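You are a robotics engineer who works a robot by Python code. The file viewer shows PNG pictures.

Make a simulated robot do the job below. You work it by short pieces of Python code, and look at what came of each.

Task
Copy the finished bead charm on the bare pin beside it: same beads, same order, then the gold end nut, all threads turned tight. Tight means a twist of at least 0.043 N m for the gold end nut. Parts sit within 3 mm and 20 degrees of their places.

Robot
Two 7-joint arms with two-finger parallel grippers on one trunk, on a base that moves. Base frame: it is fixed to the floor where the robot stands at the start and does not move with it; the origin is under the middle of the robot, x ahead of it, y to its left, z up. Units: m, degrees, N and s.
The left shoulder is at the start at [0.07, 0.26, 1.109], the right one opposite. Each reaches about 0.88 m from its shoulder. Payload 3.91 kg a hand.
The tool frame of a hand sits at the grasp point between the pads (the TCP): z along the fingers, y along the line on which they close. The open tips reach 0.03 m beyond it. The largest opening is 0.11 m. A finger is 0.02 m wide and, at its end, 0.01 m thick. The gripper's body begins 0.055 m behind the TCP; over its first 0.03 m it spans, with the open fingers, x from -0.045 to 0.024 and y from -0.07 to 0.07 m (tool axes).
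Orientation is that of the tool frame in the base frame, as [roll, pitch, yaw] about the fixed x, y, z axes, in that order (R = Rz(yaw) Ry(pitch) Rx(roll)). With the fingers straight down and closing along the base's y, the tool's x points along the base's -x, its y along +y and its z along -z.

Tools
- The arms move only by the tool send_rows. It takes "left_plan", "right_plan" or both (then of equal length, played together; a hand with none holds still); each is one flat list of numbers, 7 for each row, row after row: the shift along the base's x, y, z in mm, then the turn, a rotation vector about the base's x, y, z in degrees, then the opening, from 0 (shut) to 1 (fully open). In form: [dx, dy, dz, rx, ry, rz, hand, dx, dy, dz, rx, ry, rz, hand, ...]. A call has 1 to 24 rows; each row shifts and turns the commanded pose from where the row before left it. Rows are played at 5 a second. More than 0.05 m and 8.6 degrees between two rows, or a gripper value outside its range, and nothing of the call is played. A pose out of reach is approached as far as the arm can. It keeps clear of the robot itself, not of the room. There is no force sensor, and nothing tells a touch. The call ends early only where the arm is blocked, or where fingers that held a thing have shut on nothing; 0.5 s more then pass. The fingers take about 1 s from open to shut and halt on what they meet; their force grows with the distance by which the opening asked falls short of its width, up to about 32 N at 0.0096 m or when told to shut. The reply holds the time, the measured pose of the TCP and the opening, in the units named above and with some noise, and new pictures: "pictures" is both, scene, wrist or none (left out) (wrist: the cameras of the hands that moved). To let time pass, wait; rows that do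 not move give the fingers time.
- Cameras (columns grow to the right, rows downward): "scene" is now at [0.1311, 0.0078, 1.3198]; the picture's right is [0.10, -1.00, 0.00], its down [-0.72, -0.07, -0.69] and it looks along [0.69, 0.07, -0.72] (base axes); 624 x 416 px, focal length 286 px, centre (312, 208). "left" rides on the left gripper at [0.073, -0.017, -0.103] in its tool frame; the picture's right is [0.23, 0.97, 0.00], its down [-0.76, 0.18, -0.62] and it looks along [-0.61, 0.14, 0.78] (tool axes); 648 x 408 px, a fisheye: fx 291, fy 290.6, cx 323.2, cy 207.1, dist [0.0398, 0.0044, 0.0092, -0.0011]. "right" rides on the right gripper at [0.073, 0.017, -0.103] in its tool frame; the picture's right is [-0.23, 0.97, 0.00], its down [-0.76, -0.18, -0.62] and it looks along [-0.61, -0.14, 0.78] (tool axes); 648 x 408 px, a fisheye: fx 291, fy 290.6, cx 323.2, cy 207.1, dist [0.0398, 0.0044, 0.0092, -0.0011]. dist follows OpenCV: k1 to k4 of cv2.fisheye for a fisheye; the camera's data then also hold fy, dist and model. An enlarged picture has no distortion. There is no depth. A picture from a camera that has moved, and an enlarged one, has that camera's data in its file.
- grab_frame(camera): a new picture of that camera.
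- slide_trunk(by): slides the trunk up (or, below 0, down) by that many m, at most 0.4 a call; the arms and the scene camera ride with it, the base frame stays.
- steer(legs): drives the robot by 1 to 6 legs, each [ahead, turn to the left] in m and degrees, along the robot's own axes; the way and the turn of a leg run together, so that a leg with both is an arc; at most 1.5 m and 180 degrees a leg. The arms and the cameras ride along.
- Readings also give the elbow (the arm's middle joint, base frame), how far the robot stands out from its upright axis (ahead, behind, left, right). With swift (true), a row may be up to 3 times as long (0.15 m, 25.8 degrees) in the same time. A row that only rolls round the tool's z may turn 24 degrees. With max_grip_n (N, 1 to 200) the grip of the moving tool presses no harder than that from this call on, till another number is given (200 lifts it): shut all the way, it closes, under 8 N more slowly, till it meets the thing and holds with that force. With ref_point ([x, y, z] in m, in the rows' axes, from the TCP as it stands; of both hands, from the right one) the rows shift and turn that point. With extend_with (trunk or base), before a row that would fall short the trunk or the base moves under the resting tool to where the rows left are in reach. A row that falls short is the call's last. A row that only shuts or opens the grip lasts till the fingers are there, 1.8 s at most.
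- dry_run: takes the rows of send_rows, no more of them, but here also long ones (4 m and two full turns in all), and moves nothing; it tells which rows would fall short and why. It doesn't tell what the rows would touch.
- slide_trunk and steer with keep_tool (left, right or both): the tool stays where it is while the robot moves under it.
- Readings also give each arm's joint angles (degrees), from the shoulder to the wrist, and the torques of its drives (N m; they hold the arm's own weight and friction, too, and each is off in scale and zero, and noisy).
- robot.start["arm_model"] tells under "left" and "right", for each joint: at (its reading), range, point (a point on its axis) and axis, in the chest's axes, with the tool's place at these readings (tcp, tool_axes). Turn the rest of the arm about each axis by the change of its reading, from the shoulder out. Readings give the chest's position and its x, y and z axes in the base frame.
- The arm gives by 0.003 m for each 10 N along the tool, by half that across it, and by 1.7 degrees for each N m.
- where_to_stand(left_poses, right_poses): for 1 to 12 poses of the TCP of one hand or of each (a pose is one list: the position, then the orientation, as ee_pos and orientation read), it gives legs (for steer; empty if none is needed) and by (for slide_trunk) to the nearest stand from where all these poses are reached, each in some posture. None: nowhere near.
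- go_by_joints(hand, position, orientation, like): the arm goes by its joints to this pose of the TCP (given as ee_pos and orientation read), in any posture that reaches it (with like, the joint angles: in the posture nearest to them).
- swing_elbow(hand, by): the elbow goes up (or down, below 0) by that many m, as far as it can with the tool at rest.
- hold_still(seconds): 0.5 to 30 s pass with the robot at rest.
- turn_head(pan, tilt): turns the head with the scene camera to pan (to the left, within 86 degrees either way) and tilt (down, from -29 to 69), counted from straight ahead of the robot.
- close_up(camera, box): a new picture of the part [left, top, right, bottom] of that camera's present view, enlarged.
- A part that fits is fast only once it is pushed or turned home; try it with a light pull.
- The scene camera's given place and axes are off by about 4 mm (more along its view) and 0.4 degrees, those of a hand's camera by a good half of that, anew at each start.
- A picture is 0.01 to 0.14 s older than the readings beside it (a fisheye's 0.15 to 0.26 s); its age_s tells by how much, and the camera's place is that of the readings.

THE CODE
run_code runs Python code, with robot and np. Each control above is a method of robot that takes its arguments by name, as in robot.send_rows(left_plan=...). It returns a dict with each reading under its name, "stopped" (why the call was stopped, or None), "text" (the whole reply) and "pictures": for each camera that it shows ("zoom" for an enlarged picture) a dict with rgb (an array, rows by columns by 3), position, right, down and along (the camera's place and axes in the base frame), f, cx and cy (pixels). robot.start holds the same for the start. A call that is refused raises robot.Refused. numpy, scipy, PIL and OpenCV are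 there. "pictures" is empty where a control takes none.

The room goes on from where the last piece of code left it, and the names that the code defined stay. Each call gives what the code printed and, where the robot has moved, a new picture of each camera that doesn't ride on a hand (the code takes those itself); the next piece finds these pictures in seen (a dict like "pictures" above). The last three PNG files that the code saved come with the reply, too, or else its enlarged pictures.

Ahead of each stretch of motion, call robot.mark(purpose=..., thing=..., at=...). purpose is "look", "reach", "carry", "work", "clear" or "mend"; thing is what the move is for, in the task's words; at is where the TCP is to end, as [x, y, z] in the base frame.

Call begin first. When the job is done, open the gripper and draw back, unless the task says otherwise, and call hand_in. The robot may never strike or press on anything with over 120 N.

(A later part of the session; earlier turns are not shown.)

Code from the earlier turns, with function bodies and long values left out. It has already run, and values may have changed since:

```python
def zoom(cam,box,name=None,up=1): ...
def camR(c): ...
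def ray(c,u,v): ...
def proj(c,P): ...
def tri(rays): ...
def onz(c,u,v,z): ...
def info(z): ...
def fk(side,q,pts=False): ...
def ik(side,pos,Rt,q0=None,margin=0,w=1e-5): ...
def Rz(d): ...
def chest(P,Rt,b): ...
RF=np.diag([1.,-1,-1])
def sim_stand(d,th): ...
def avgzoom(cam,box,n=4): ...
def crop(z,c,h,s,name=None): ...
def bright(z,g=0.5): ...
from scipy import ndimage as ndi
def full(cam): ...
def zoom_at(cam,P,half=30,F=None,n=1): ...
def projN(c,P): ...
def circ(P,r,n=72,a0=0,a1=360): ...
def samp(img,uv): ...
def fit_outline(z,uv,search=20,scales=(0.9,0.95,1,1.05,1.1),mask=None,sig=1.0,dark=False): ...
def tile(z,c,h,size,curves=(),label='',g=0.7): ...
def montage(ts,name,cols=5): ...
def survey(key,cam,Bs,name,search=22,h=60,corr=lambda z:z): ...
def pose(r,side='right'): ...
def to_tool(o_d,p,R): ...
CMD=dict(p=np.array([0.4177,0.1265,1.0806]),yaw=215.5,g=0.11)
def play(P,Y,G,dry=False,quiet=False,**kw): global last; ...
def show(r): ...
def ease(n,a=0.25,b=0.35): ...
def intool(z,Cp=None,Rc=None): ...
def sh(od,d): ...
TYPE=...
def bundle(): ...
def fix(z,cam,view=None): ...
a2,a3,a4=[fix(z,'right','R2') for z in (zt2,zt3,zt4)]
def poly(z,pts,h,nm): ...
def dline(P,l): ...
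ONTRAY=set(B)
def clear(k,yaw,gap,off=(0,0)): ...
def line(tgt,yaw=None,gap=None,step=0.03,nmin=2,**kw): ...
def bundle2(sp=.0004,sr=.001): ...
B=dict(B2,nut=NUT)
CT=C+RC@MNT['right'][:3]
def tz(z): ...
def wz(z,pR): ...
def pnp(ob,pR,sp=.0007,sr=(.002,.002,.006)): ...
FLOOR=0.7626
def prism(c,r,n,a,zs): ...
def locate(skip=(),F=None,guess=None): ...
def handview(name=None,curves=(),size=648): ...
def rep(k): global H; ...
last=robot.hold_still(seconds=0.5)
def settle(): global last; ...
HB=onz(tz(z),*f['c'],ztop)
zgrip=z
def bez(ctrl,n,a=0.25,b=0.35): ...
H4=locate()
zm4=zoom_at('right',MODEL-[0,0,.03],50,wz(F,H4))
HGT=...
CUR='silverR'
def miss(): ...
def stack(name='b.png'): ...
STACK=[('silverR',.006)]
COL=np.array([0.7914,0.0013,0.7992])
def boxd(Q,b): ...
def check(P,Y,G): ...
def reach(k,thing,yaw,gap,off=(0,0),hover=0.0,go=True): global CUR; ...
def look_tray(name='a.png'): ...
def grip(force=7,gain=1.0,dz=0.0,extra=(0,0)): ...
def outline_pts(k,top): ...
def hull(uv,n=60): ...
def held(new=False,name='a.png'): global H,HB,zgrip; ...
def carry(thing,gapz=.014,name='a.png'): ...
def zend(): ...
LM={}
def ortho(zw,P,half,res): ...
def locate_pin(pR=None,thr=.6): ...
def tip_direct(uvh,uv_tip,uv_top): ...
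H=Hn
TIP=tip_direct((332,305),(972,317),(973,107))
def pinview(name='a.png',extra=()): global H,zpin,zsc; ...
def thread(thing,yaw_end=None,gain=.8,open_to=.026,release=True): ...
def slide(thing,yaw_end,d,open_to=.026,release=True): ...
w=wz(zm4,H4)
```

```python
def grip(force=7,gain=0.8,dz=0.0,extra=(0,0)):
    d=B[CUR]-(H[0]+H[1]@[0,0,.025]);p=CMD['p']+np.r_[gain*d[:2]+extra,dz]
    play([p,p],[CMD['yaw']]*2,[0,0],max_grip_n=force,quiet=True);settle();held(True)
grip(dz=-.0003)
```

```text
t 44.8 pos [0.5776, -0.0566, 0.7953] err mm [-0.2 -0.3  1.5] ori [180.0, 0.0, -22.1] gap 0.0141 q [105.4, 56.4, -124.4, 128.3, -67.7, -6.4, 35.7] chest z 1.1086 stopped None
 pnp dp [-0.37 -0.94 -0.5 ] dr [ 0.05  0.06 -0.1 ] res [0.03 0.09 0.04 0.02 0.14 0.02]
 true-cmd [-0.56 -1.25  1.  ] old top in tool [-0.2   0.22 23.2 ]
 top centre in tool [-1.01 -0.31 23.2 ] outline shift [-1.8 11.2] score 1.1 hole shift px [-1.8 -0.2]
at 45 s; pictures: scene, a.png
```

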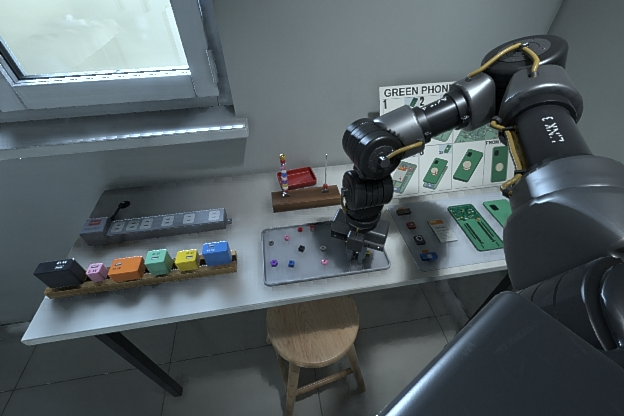

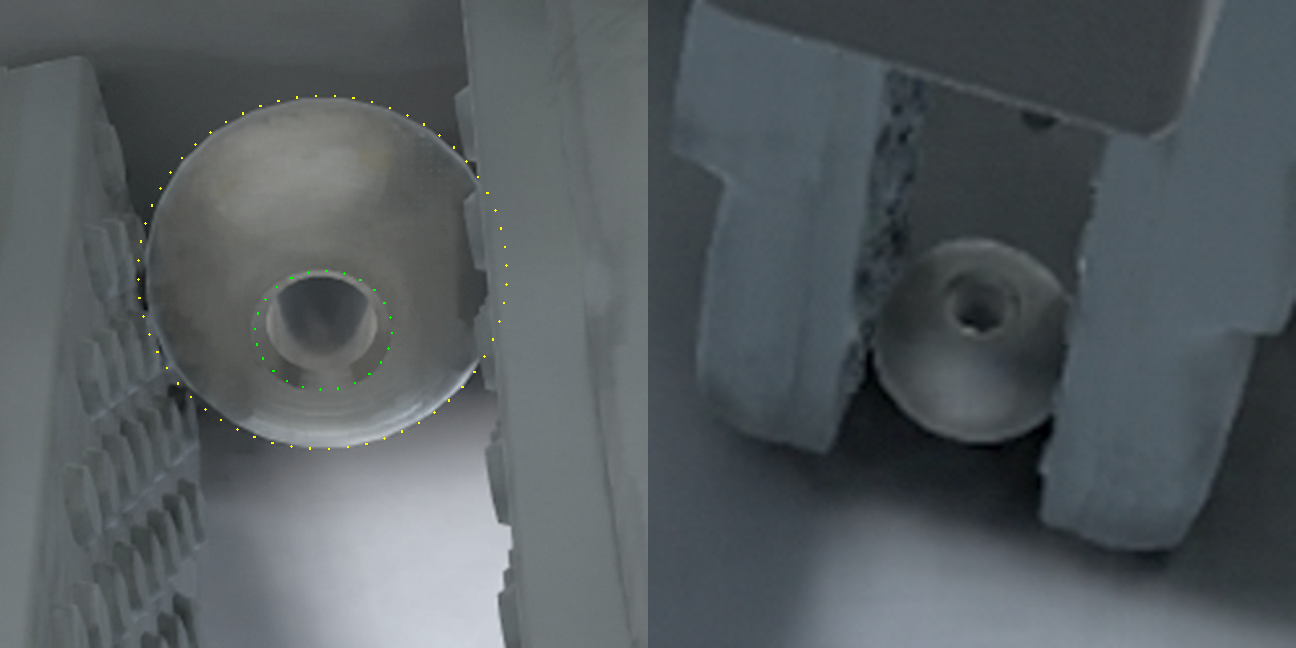

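```python
def edge_score(img,p,n):
    g=samp(img,p+n)-samp(img,p-n);return np.sqrt(np.linalg.norm(g,axis=-1)).mean(-1)
def scene_rel(zs,Hh,hb,k,gap):
    s=fix(zs,'scene');W=lambda Q:np.atleast_2d(Q)@Hh[1].T+Hh[0]
    img=ndi.gaussian_filter(np.sqrt(zs['rgb'].astype(float)),(.8,.8,0))
    e=projN(s,W([[-.0097,sg*(gap/2+y),.0302] for sg in(-1,1) for y in np.linspace(.0015,.005,8)]))
    dv=np.arange(-8,8,.05);sc=[edge_score(img,e+[1,d],np.array([0,.8])) for d in dv];vf=dv[np.argmax(sc)]
    o=hull(projN(s,W(outline_pts(k,hb))));dd=o-o.mean(0)
    g=fit_outline(zs,o+[1,vf],6,scales=(1.,),mask=np.abs(dd[:,0])<.85*np.abs(dd[:,0]).max(),sig=.8)
    return g['off'],e+[1,vf],g['uv'],np.array([1,vf])
print('red',scene_rel(zsc,(np.array([0.7917,0.0021,0.9441]),Rz(-6.9)@RF),np.array([-.00022,-.00014,.02032]),'redR',.014)[::3])
def depthfix(name='b.png',apply=True):
    global HB
    off,e,o,c=scene_rel(zsc,H,HB,CUR,last['right_finger_gap']);s=fix(zsc,'scene')
    r=HB+[0,0,HGT[CUR]/2]-CT;r/=np.linalg.norm(r);k=(proj(s,H[0]+H[1]@(HB+r*.001))-proj(s,H[0]+H[1]@HB))[1]
    t=(off[1]-V0)/k;print(' scene off',off.round(2),'depth shift mm',round(t,2))
    if apply: HB=HB+r*t*.001
    print(' HB',(HB*1000).round(2));tile(zsc,proj(s,TIP+[0,0,.008]),90,720,[e,o,proj(s,TIP)+c]).save(name)
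BIAS=np.array([.0005,.0014,0.0003])
carry('first white bead',gapz=.012)
```

```text
red (array([ 0.4655, -3.297 ]), array([1.  , 0.75]))
 clearances mm {'finger': 14, 'body': 96, 'cam': 158, 'stand': 141}
18 rows: every row is in reach
t 49.2 pos [0.7909, 0.0022, 0.9618] err mm [-2.  -0.5  1.2] ori [179.9, 0.1, -7.3] gap 0.0141 q [121.1, 35.6, -135.4, 70.3, -74.1, 32.1, -18.1] chest z 1.1092 stopped None
 top centre in tool [-0.99 -0.1  23.2 ] outline shift [ 2.9 -0.9] score 1.13 hole shift px [-4.6  0.6]
 ncc [0.91, 0.97, 0.99, 0.91, 0.97, 0.95, 0.98, 0.98, 0.98]
 pnp dp [ 1.84 -0.54 -0.41] dr [-0.09  0.15 -0.01] res [0.08 0.   0.07 0.05 0.05 0.03 0.05 0.04 0.05]
 true-cmd [-0.16 -1.09  0.76]
 tip - bead bottom (world, mm) [ -0.19  -0.   -13.07]
at 49 s; pictures: scene, a.png
```

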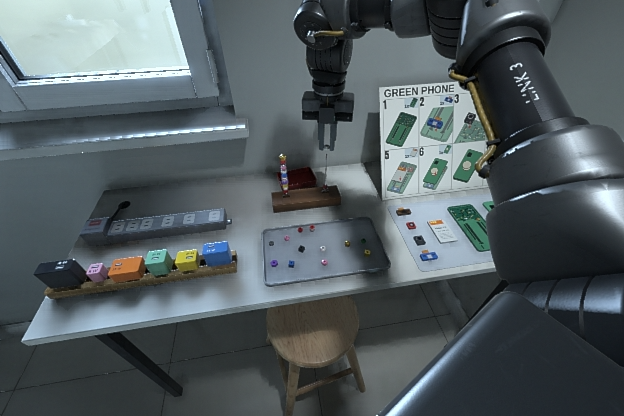

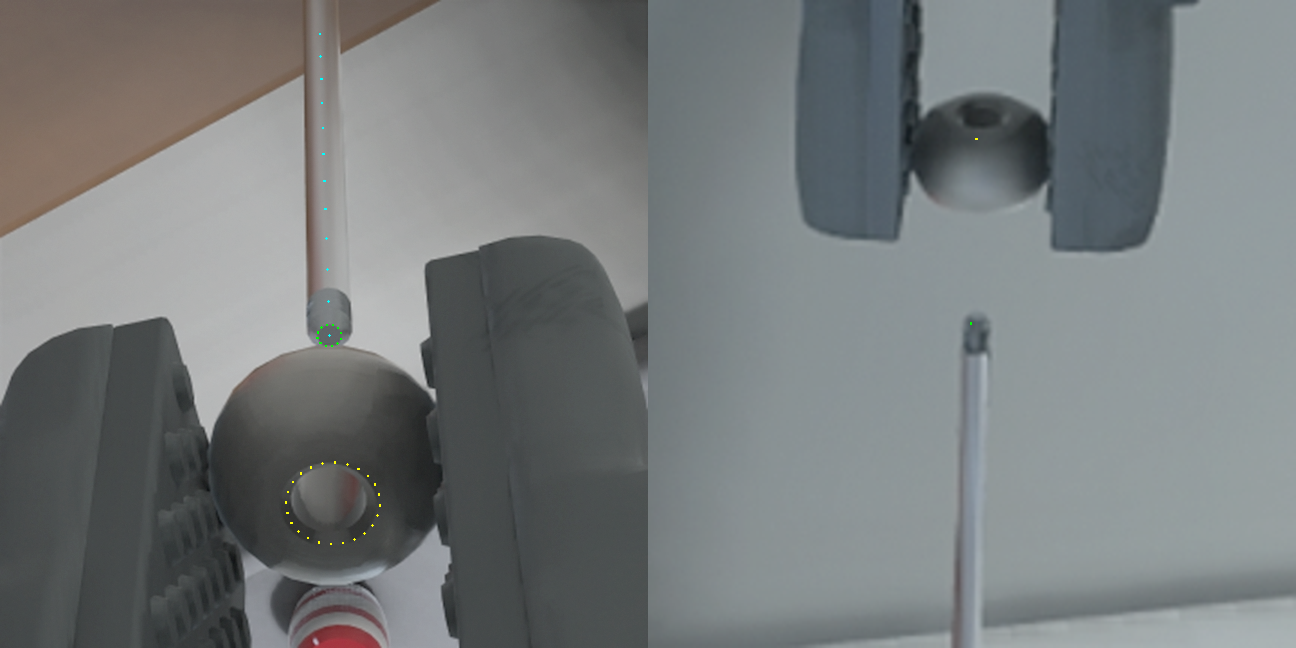

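```python
V0=-3.3
import inspect
_op=outline_pts
def outline_pts(k,top):
    if TYPE.get(k)==4:
        return np.vstack([circ(top+[0,0,z],.00295+np.sqrt(max(0,.0045**2-(z-.0045)**2)),48) for z in np.linspace(0,.009,21)])
    return _op(k,top)
_sr=scene_rel
def scene_rel(zs,Hh,hb,k,gap):
    s=fix(zs,'scene');W=lambda Q:np.atleast_2d(Q)@Hh[1].T+Hh[0]
    img=ndi.gaussian_filter(np.sqrt(zs['rgb'].astype(float)),(.8,.8,0))
    e=projN(s,W([[-.0097,sg*(gap/2+y),.0302] for sg in(-1,1) for y in np.linspace(.0015,.005,8)]))
    dv=np.arange(-8,8,.05);sc=[edge_score(img,e+[1,d],np.array([0,.8])) for d in dv];vf=dv[np.argmax(sc)]
    o=hull(projN(s,W(outline_pts(k,hb))));dd=o-o.mean(0)
    g=fit_outline(zs,o+[1,vf+V0],7,scales=(1.,),mask=np.abs(dd[:,0])<.85*np.abs(dd[:,0]).max(),sig=.8)
    return g['off']+[0,V0],e+[1,vf],g['uv'],np.array([1,vf+V0])
held(False,None);depthfix();d=miss()
```

```text
top centre in tool [-0.81 -0.3  23.2 ] outline shift [-3.5 -1.7] score 1.3 hole shift px [-1.   2.4]
 scene off [ 1.79 -8.06] depth shift mm -1.44
 HB [-0.11 -0.16 21.95]
 tip - bead bottom (world, mm) [ -1.08   0.05 -14.32]
at 49 s; pictures: b.png
```

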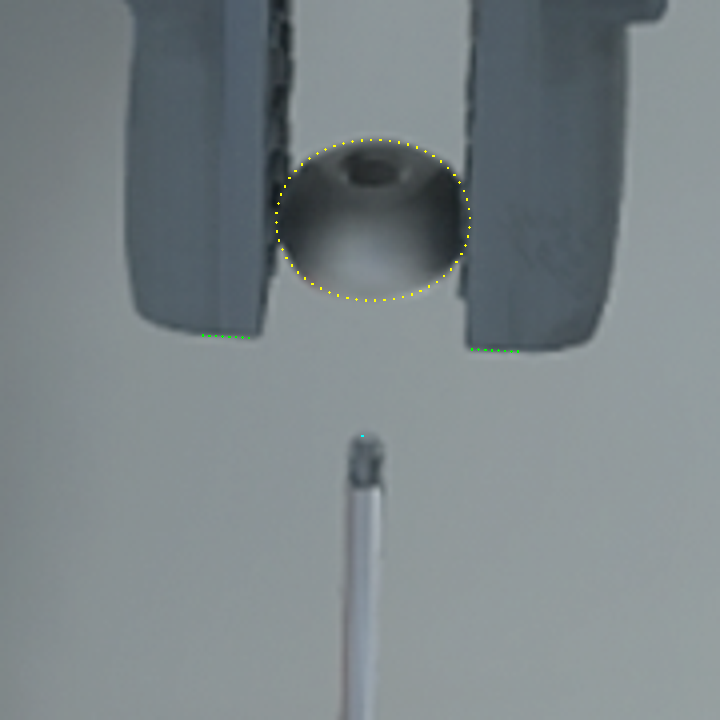

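```python
line(CMD['p']+[-.0006,.0003,d[2]+.002],nmin=3,quiet=True);settle();pinview();d=miss()
if np.linalg.norm(d[:2])<.0012: thread('first white bead')
```

```text
t 50.5 pos [0.7911, 0.0023, 0.9494] err mm [-1.2 -0.7  1.1] ori [179.9, 0.1, -7.3] gap 0.0141 q [119.9, 36.2, -134.9, 71.1, -73.2, 30.8, -17.3] chest z 1.1092 stopped None
 ncc [0.9, 0.96, 0.98, 0.69, 0.97, 0.95, 0.98, 0.95, 0.97]
 pnp dp [ 1.2  -0.73 -0.1 ] dr [-0.07  0.23  0.  ] res [0.2  0.04 0.06 0.23 0.08 0.04 0.03 0.02 0.1 ]
 true-cmd [-0.   -1.48  0.98]
 tip - bead bottom (world, mm) [-0.59  0.13 -2.22]
t 52.1 pos [0.7915, 0.0027, 0.9441] err mm [-0.3 -0.4  2.2] ori [179.9, 0.1, -7.2] gap 0.0141 q [119.3, 36.5, -134.6, 71.6, -72.7, 30.2, -16.8] chest z 1.1092 stopped None
 top centre in tool [-0.25 -0.12 21.95] outline shift [1.  1.7] score 1.28 hole shift px [-2.2  0.6]
 ncc [0.89, 0.97, 0.98, 0.66, 0.97, 0.96, 0.97, 0.95, 0.97]
 pnp dp [ 0.47 -1.14 -1.06] dr [-0.04  0.26 -0.1 ] res [0.16 0.06 0.1  0.3  0.04 0.03 0.06 0.05 0.09]
 true-cmd [ 0.14 -1.59  1.15]
 tip - bead bottom (world, mm) [-0.1   0.14  4.03]
t 54.9 pos [0.7905, 0.0016, 0.8829] err mm [-1.3 -1.6 -0.1] ori [179.9, 0.2, -7.2] gap 0.0258 q [111.8, 38.6, -130.9, 72.4, -69.4, 24.2, -15.2] chest z 1.1092 stopped None
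at 55 s; pictures: scene, a.png, b.png
```

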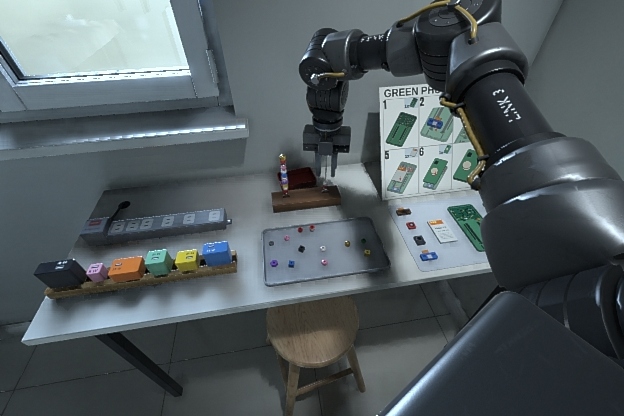

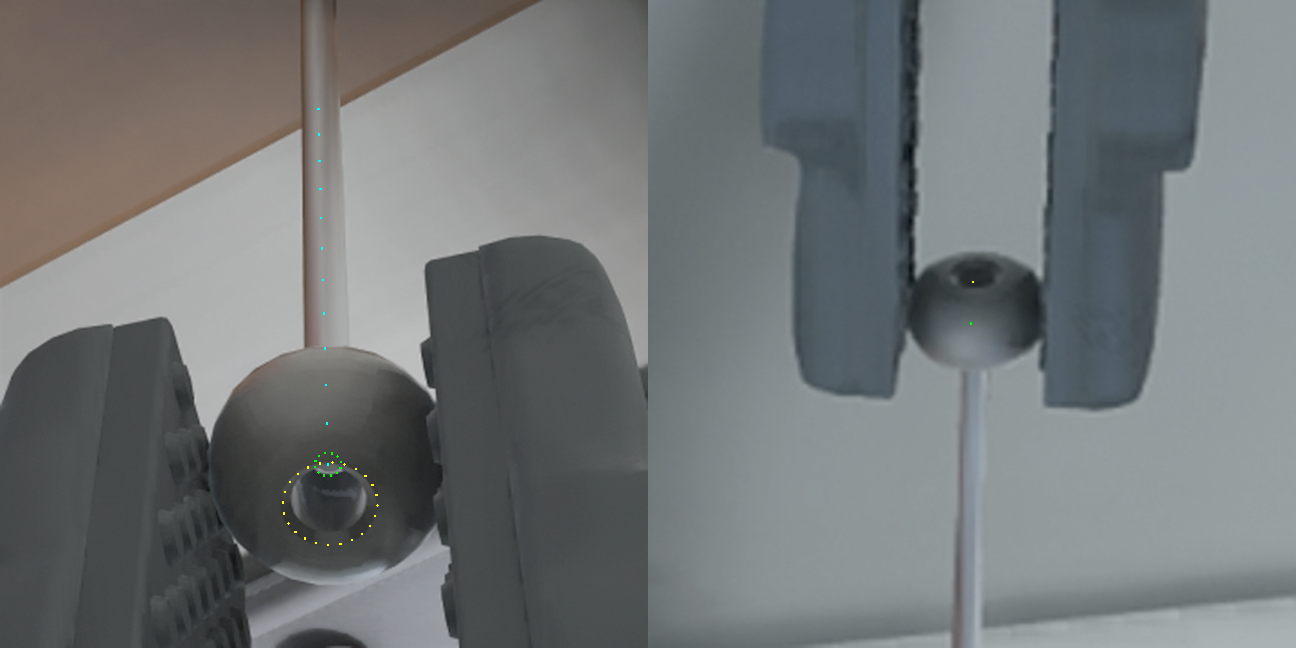

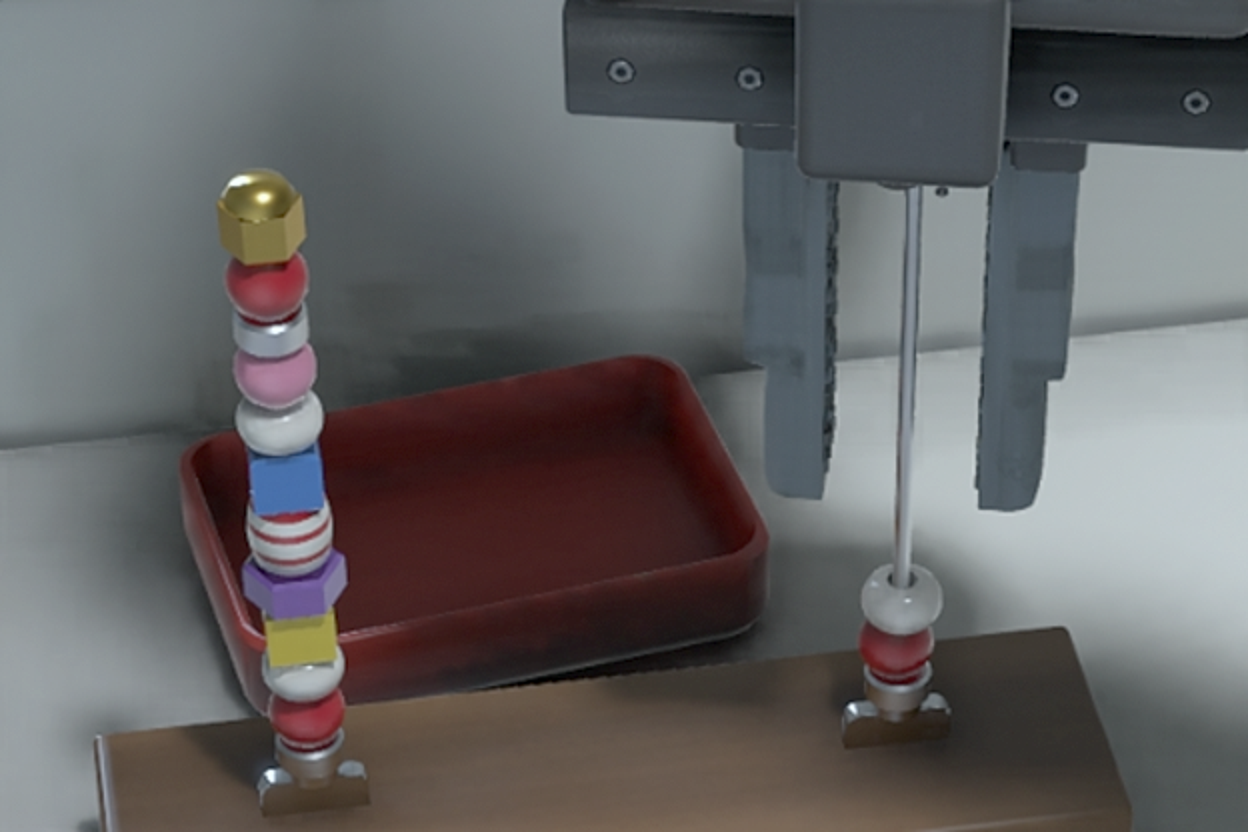

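```python
LM.pop('mnut')
reach('yellow','yellow cube bead',-16.8,0.026,off=(0.0004,0.0010),hover=.0006)
```

```text
clearances mm {'finger': 10, 'body': 20, 'cam': 68, 'stand': 63}
[[ 0.8092  0.7371 22.4418]
 [ 0.0702  0.0645  9.9948]
 [ 0.0011  0.001   2.4989]
 [ 0.      0.      0.    ]]
14 rows: every row is in reach
t 58.6 pos [0.5946, -0.0886, 0.7954] err mm [ 1.1 -1.9  0.7] ori [-179.9, -0.1, -17.0] gap 0.0258 q [106.7, 62.3, -125.0, 126.5, -69.0, -5.6, 23.2] chest z 1.1087 stopped None
 pnp dp [-1.11 -0.46 -0.25] dr [-0.01  0.11 -0.04] res [0.01 0.04 0.   0.14 0.08]
[ 0.5935 -0.0891  0.7952] true-cmd [-0.02 -2.39  0.45] bead in tool [-0.85 -0.44 21.03]
at 59 s; pictures: scene, a.png
```

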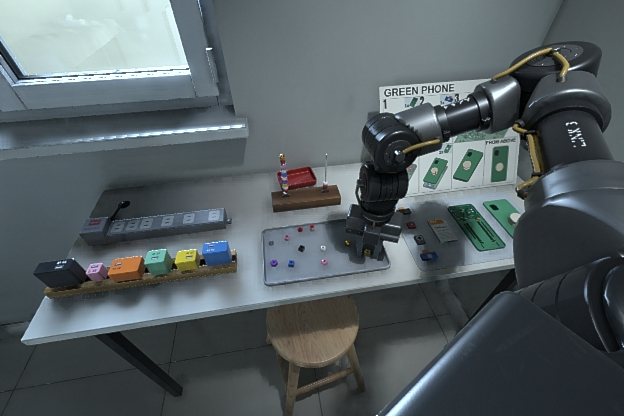

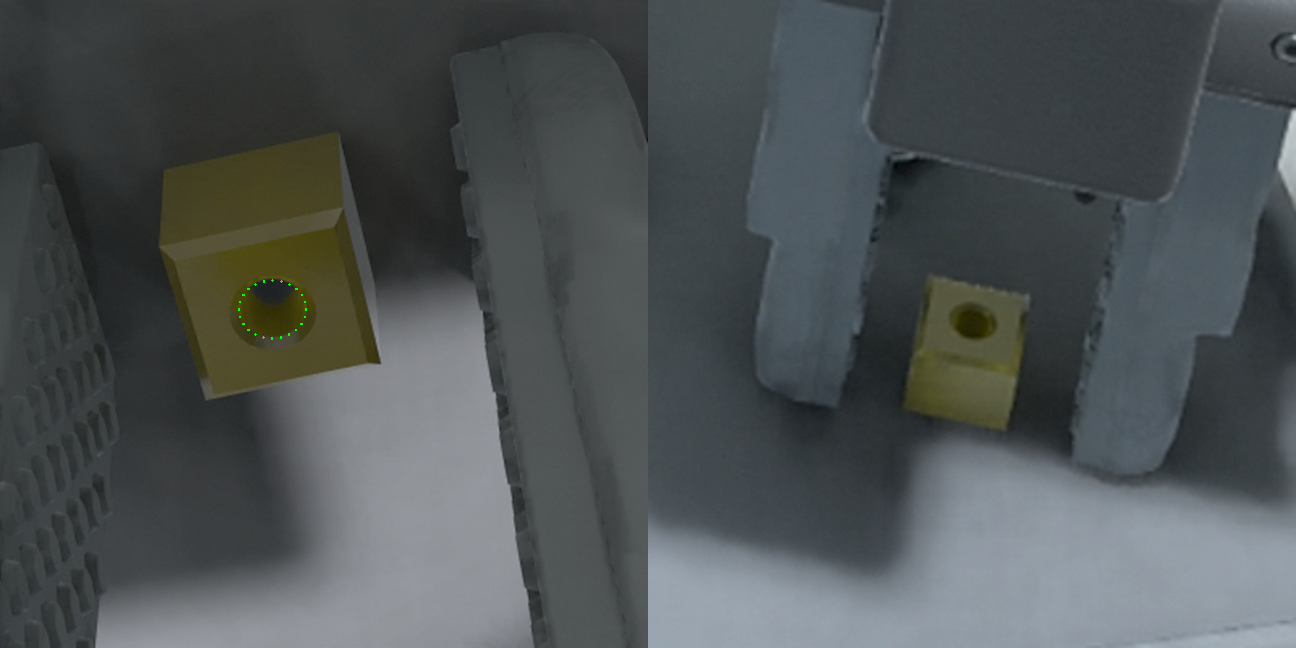

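```python
def grip(force=7,tol=.0011,dz=0):
    t=H[1].T@(B[CUR]-H[0])
    if abs(t[1])>tol or abs(t[0])>.0025 or dz:
        d=B[CUR]-(H[0]+H[1]@[0,0,.025]);p=CMD['p']+np.r_[.85*d[:2],dz]
        play([p,p,p],[CMD['yaw']]*3,[CMD['g'],CMD['g'],0],max_grip_n=force,quiet=True)
    else: play([CMD['p']],[CMD['yaw']],[0],max_grip_n=force,quiet=True)
    settle();held(True,'c.png')
grip()
BIAS=np.array([.0002,.0013,-0.0003])
if abs(last['right_finger_gap']-.0118)<.001 and abs(HB[1])<.0006:
    carry('yellow cube bead',gapz=.005);depthfix();d=miss()
```

```text
t 60.4 pos [0.5946, -0.0885, 0.7955] err mm [ 1.1 -1.8  0.8] ori [-179.9, -0.1, -17.0] gap 0.0119 q [106.6, 62.3, -125.0, 126.4, -69.0, -5.5, 23.2] chest z 1.1087 stopped None
 pnp dp [-1.   -0.48 -0.34] dr [ 0.01  0.12 -0.07] res [0.04 0.05 0.03 0.17 0.06]
 true-cmd [ 0.09 -2.31  0.46] old top in tool [-0.93 -0.32 20.56]
 top centre in tool [-0.56 -0.08 20.56] outline shift [-2.4 -4.4] score 0.79 hole shift px [1.9 4.3]
 clearances mm {'finger': 7, 'body': 89, 'cam': 156, 'stand': 133}
17 rows: every row is in reach
t 64.7 pos [0.7909, 0.0022, 0.9542] err mm [-1.3 -0.7  0.8] ori [179.8, -0.3, -7.3] gap 0.0119 q [121.4, 35.6, -136.8, 71.9, -72.0, 31.8, -16.4] chest z 1.1088 stopped None
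 top centre in tool [-0.88 -0.75 20.56] outline shift [-8.7  6. ] score 1.03 hole shift px [11.  -1.7]
 ncc [0.92, 0.97, 0.98, 0.98, 0.97, 0.98, 0.96, 0.98]
 pnp dp [ 0.78 -0.58  0.23] dr [-0.07  0.16 -0.06] res [0.04 0.04 0.03 0.06 0.03 0.06 0.04 0.05]
 true-cmd [-0.5  -1.31  1.04]
 tip - bead bottom (world, mm) [ 0.47 -0.53 -5.74]
 scene off [ 5.01 -1.52] depth shift mm 0.54
 HB [-1.15 -0.81 21.03]
 tip - bead bottom (world, mm) [ 0.72 -0.61 -5.27]
at 65 s; pictures: scene, c.png, a.png, b.png
```

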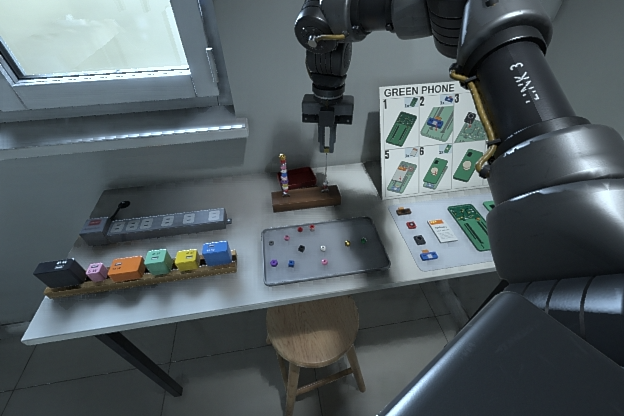

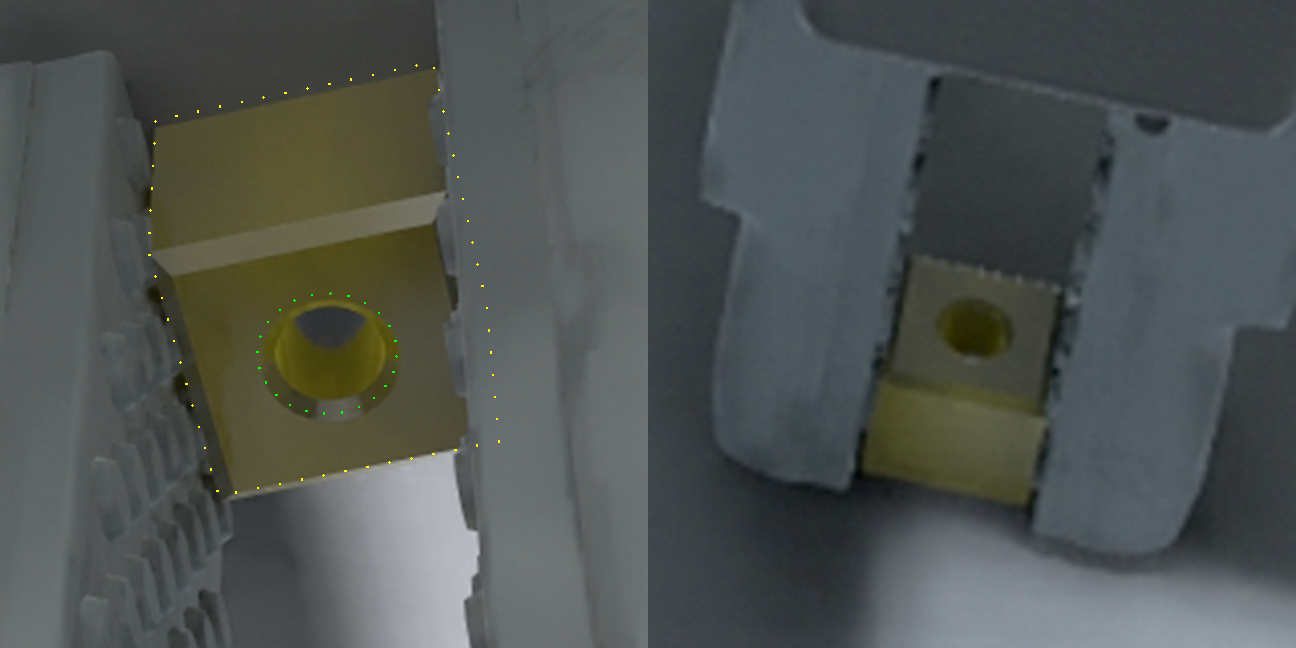

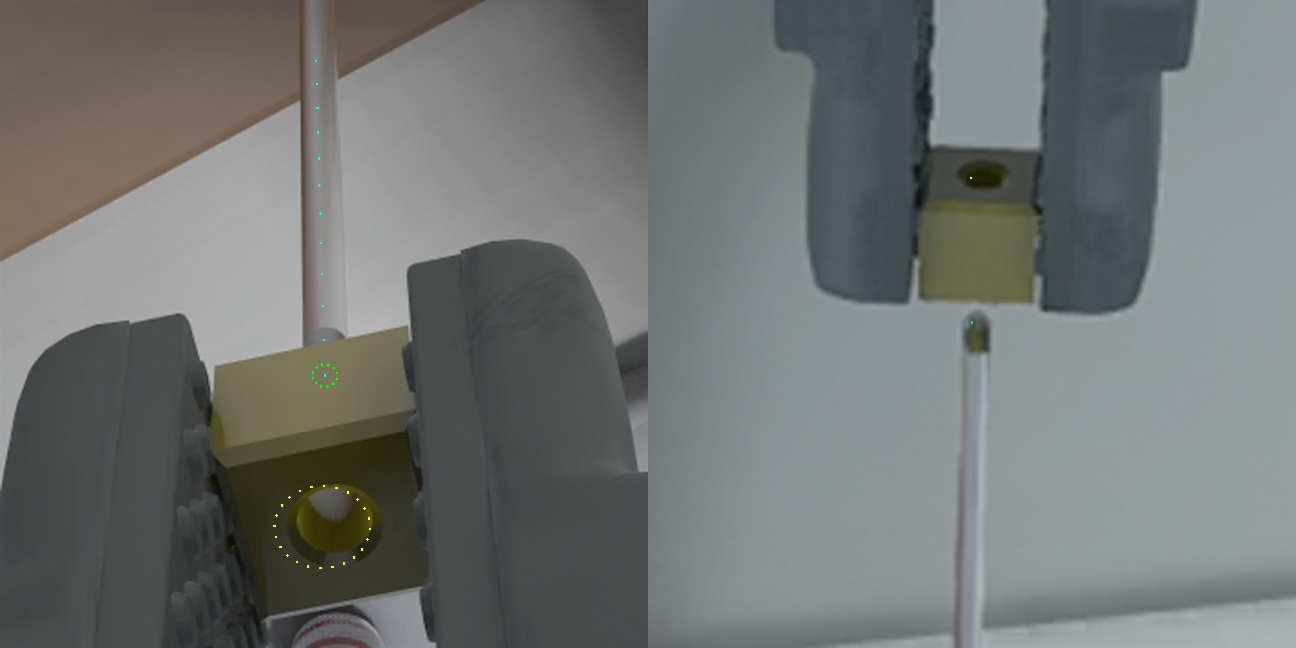

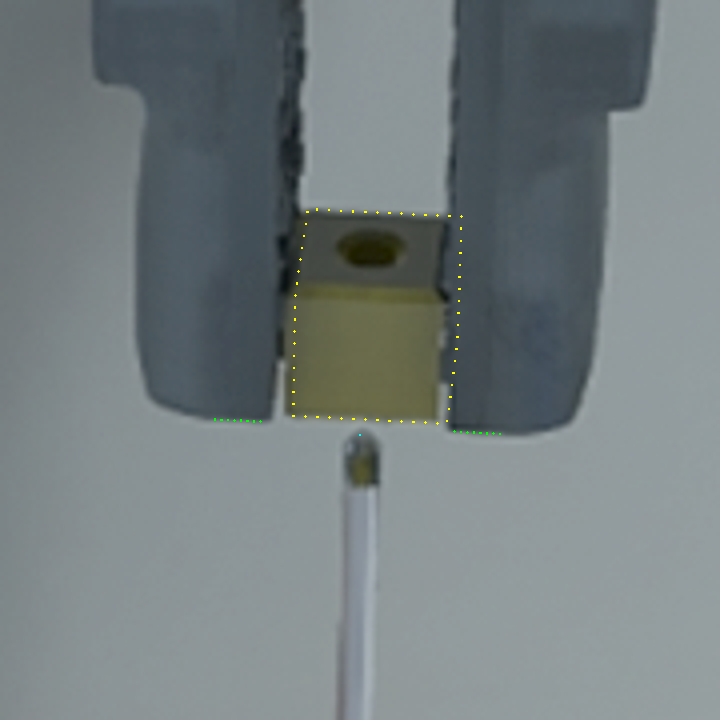

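```python
_held=held
def held(new=False,name='a.png'):
    global H,HB,zgrip
    if TYPE.get(CUR) not in (0,3,5): return _held(new,name)
    if new:
        H=locate(skip=(CUR,));HB=H[1].T@(np.r_[B[CUR][:2],FLOOR+HGT[CUR]]-H[0])
        print(' true-cmd',((H[0]-CMD['p'])*1000).round(2),'old top in tool',(HB*1000).round(2));HB[1]=0
    z,t=handview();zgrip=z;Z=tz(z)
    f=fit_outline(z,projN(Z,circ(HB,.0028,64)),14,scales=(1.,));HB=onz(Z,*f['c'],HB[2])
    print(' top centre in tool',(HB*1000).round(2),'hole shift px',f['off'].round(1),'score',round(f['score'],2))
    if name:
        zs=zoom_at('scene',H[0]+H[1]@HB,26)
        montage([tile(z,(275,290),200,648,[f['uv'][::2],hull(projN(Z,outline_pts(CUR,HB)))]),tile(zs,proj(fix(zs,'scene'),H[0]+H[1]@HB),80,648)],name)
held();d=miss()
```

```text
top centre in tool [-1.18 -0.08 21.03] hole shift px [10.9 -1.4] score 1.06
 tip - bead bottom (world, mm) [ 0.85  0.1  -5.27]
at 65 s; pictures: a.png
```

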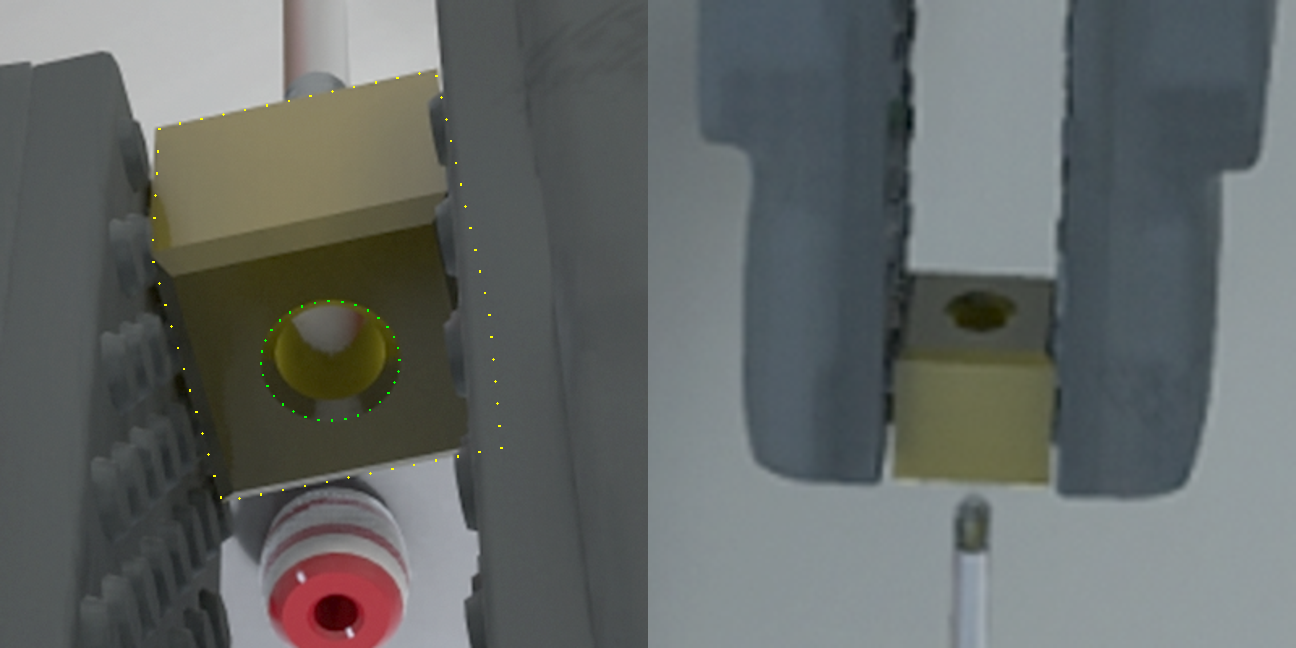

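```python
def zend(): return max(0.877,COL[2]+sum(h for _,h in STACK)+HB[2]+HGT[CUR]+.0015)
def slide(thing,yaw_end,d,open_to=.026,release=True):
    ye=CMD['yaw'] if yaw_end is None else yaw_end
    dr=((Rz(CMD['yaw'])-Rz(ye))@RF@HB)[:2]
    if CMD['p'][2]-zend()>.0008: line(np.r_[CMD['p'][:2]+.5*d[:2]+dr,zend()],yaw=ye,step=0.016,quiet=True)
    if not release: settle();return
    robot.mark(purpose='clear',thing=thing,at=list(map(float,CMD['p'])))
    play([CMD['p']],[CMD['yaw']],[open_to],quiet=True);settle();ONTRAY.discard(CUR);STACK.append((CUR,HGT[CUR]));stack()
thread('yellow cube bead',yaw_end=8.8)
```

```text
t 66.4 pos [0.7924, 0.0015, 0.9453] err mm [-0.5 -1.5  1.4] ori [179.8, -0.3, -7.3] gap 0.0119 q [120.3, 36.1, -136.6, 72.1, -71.3, 30.9, -16.0] chest z 1.1088 stopped None
 top centre in tool [-1.15 -0.08 21.03] hole shift px [-0.  -0.2] score 1.05
 ncc [0.89, 0.96, 0.97, 0.96, 0.95, 0.97, 0.96, 0.98]
 pnp dp [ 0.11 -0.73 -0.85] dr [-0.05  0.16 -0.07] res [0.15 0.05 0.13 0.03 0.03 0.03 0.11 0.1 ]
 true-cmd [-0.36 -2.24  0.53]
 tip - bead bottom (world, mm) [-0.    0.95  4.71]
t 69.4 pos [0.7915, 0.0023, 0.8772] err mm [-1.4 -1.5  0.2] ori [179.9, 0.2, 8.6] gap 0.026 q [110.8, 38.7, -129.9, 71.9, -69.6, 23.4, -31.5] chest z 1.1079 stopped None
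at 69 s; pictures: scene, a.png, b.png
```

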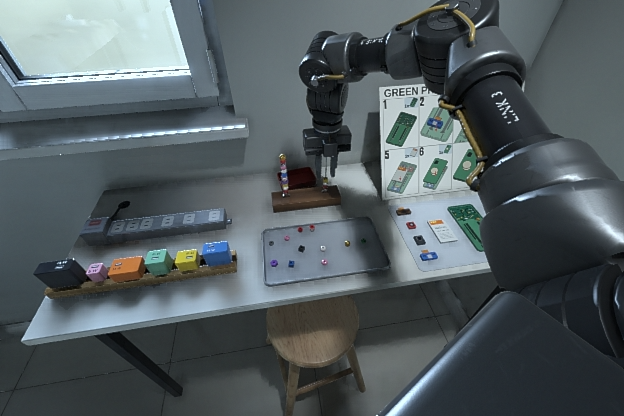

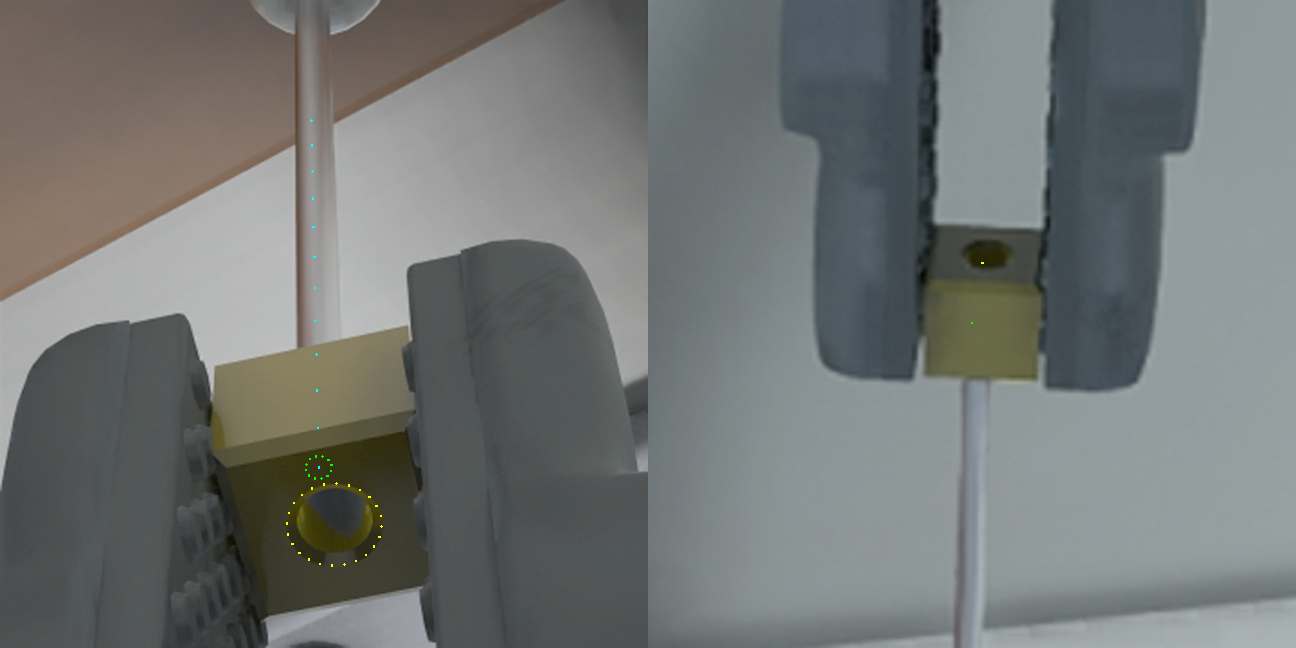

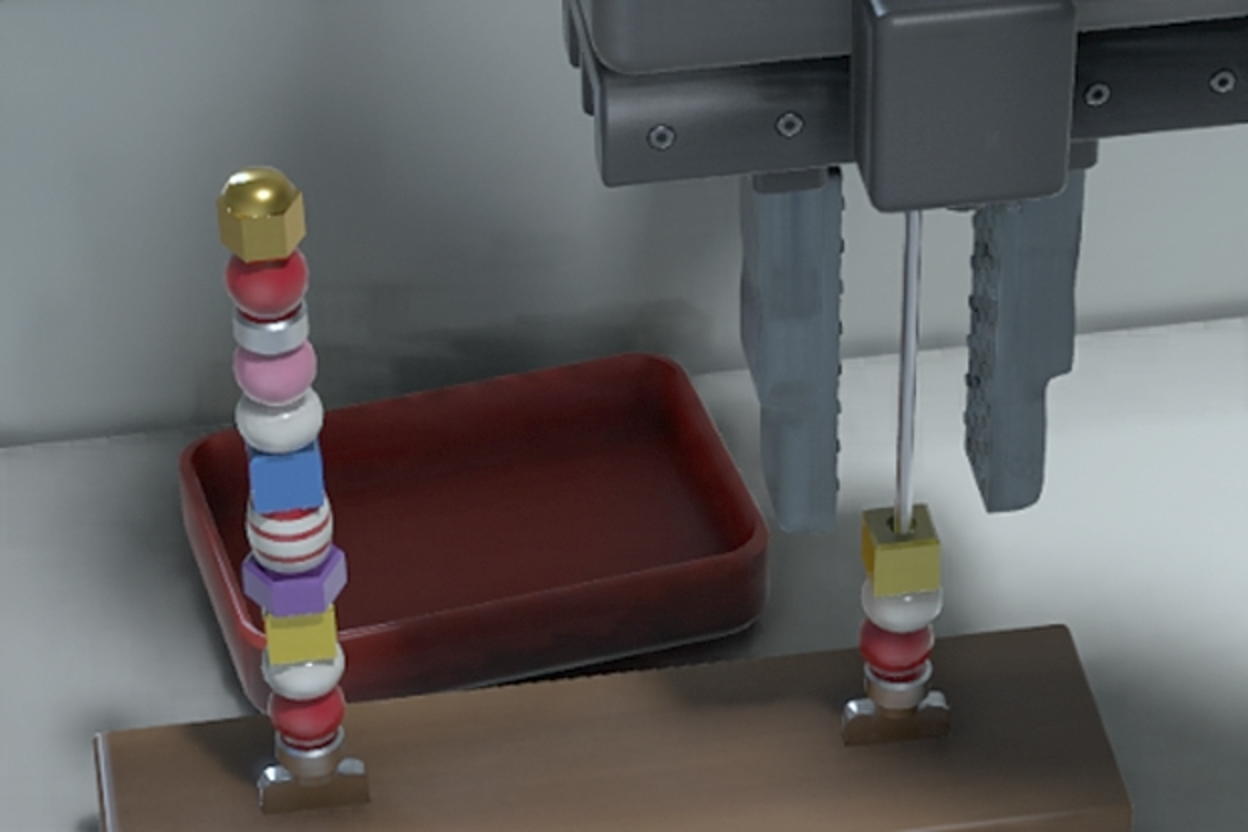

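```python
clear('purple',-95.2,.028);print(onz(a3,800/2,1235/2,.763))
reach('purple','purple hexagon bead',-95.2,0.029,off=(0.0003,0.0006),hover=.0006)
```

```text
purple yaw -95.2 neighbour 24.6 blue rims 78.5 8.3 pins [239. 211.]
[0.5226 0.1212 0.763 ]
 clearances mm {'finger': 9, 'body': 14, 'cam': 59, 'stand': 57}
[[ 0.1253 -0.1326 11.2941]
 [ 0.0109 -0.0116  5.0208]
 [ 0.0002 -0.0002  1.2552]
 [ 0.      0.      0.    ]]
21 rows: every row is in reach
t 74.4 pos [0.5703, 0.1296, 0.7949] err mm [-1.1 -1.7  0.2] ori [180.0, 0.1, -95.4] gap 0.0292 q [97.2, 28.7, -112.3, 107.5, -70.1, 0.5, 118.5] chest z 1.1083 stopped None
 pnp dp [ 0.97  0.01 -0.01] dr [ 0.03  0.01 -0.08] res [0.06 0.03 0.06]
[0.5713 0.1296 0.7949] true-cmd [-0.14 -1.66  0.19] bead in tool [-0.26  0.49 24.84]
at 74 s; pictures: scene, a.png
```

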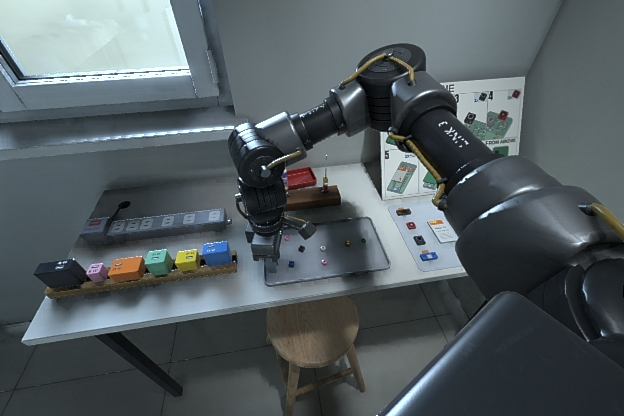

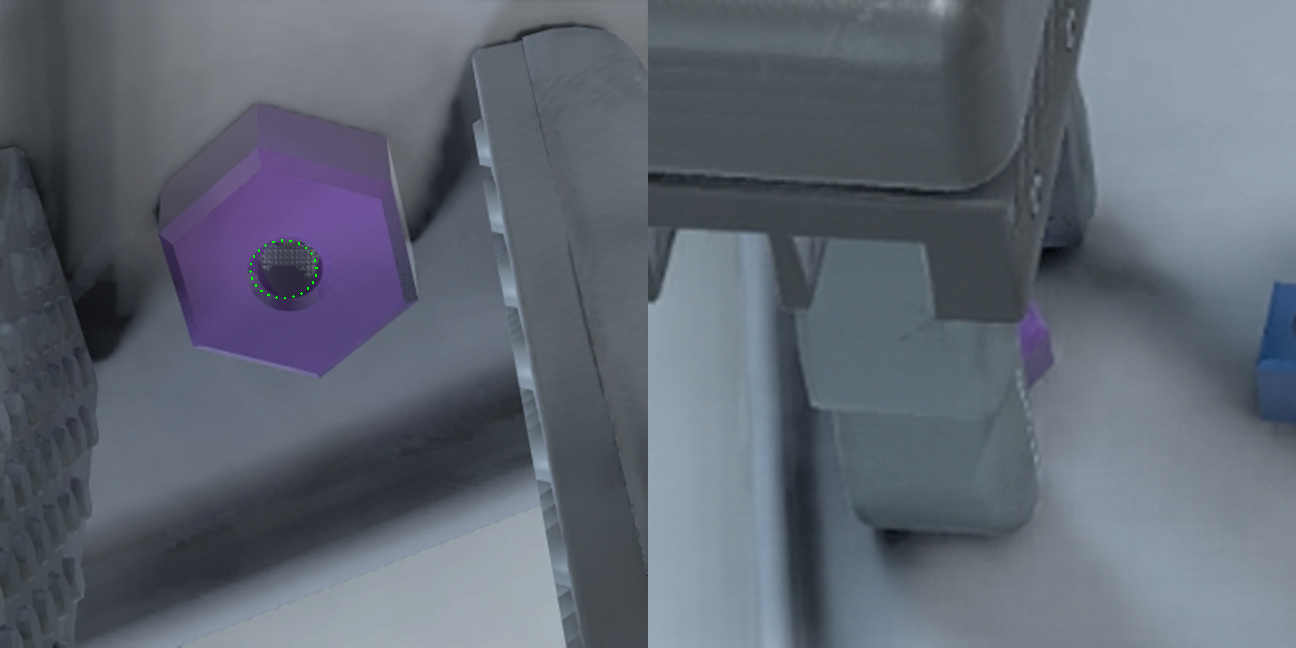

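```python
zhs=zoom('scene',[240,190,330,265])
grip()
BIAS=np.array([.0004,.0016,-0.0004])
if abs(last['right_finger_gap']-.0156)<.001 and abs(HB[1])<.0006:
    carry('purple hexagon bead',gapz=.005);depthfix();d=miss()
```

```text
t 76.4 pos [0.5706, 0.1304, 0.7957] err mm [-0.8 -0.9  1. ] ori [180.0, 0.1, -95.4] gap 0.0156 q [97.2, 28.6, -112.3, 107.4, -70.2, 0.6, 118.4] chest z 1.1083 stopped None
 pnp dp [ 0.52 -0.37 -0.55] dr [ 0.03  0.03 -0.11] res [0.05 0.01 0.05]
 true-cmd [-0.29 -1.24  0.45] old top in tool [ 0.15  0.29 24.55]
 top centre in tool [-0.65 -0.19 24.55] hole shift px [-0.2 10.9] score 0.91
 clearances mm {'finger': 7, 'body': 89, 'cam': 155, 'stand': 133}
19 rows: every row is in reach
t 80.9 pos [0.793, 0.0033, 0.9536] err mm [0.5 0.2 0.3] ori [179.8, 0.0, -7.3] gap 0.0156 q [121.9, 35.1, -138.9, 72.1, -70.2, 33.0, -15.6] chest z 1.1079 stopped None
 top centre in tool [-0.75 -0.18 24.55] hole shift px [0.5 1.6] score 1.07
 ncc [0.9, 0.97, 0.99, 0.97, 0.96, 0.99, 0.97, 0.97]
 pnp dp [-0.93 -1.61  0.  ] dr [-0.05  0.06 -0.01] res [0.09 0.04 0.09 0.07 0.04 0.05 0.1  0.12]
 true-cmd [-0.38 -1.43  0.32]
 tip - bead bottom (world, mm) [ 0.14 -0.04 -4.92]
 scene off [ 0.89 -6.95] depth shift mm -1.12
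 HB [-0.21 -0.07 23.58]
 tip - bead bottom (world, mm) [-0.38  0.13 -5.9 ]
at 81 s; pictures: scene, c.png, a.png, b.png
```

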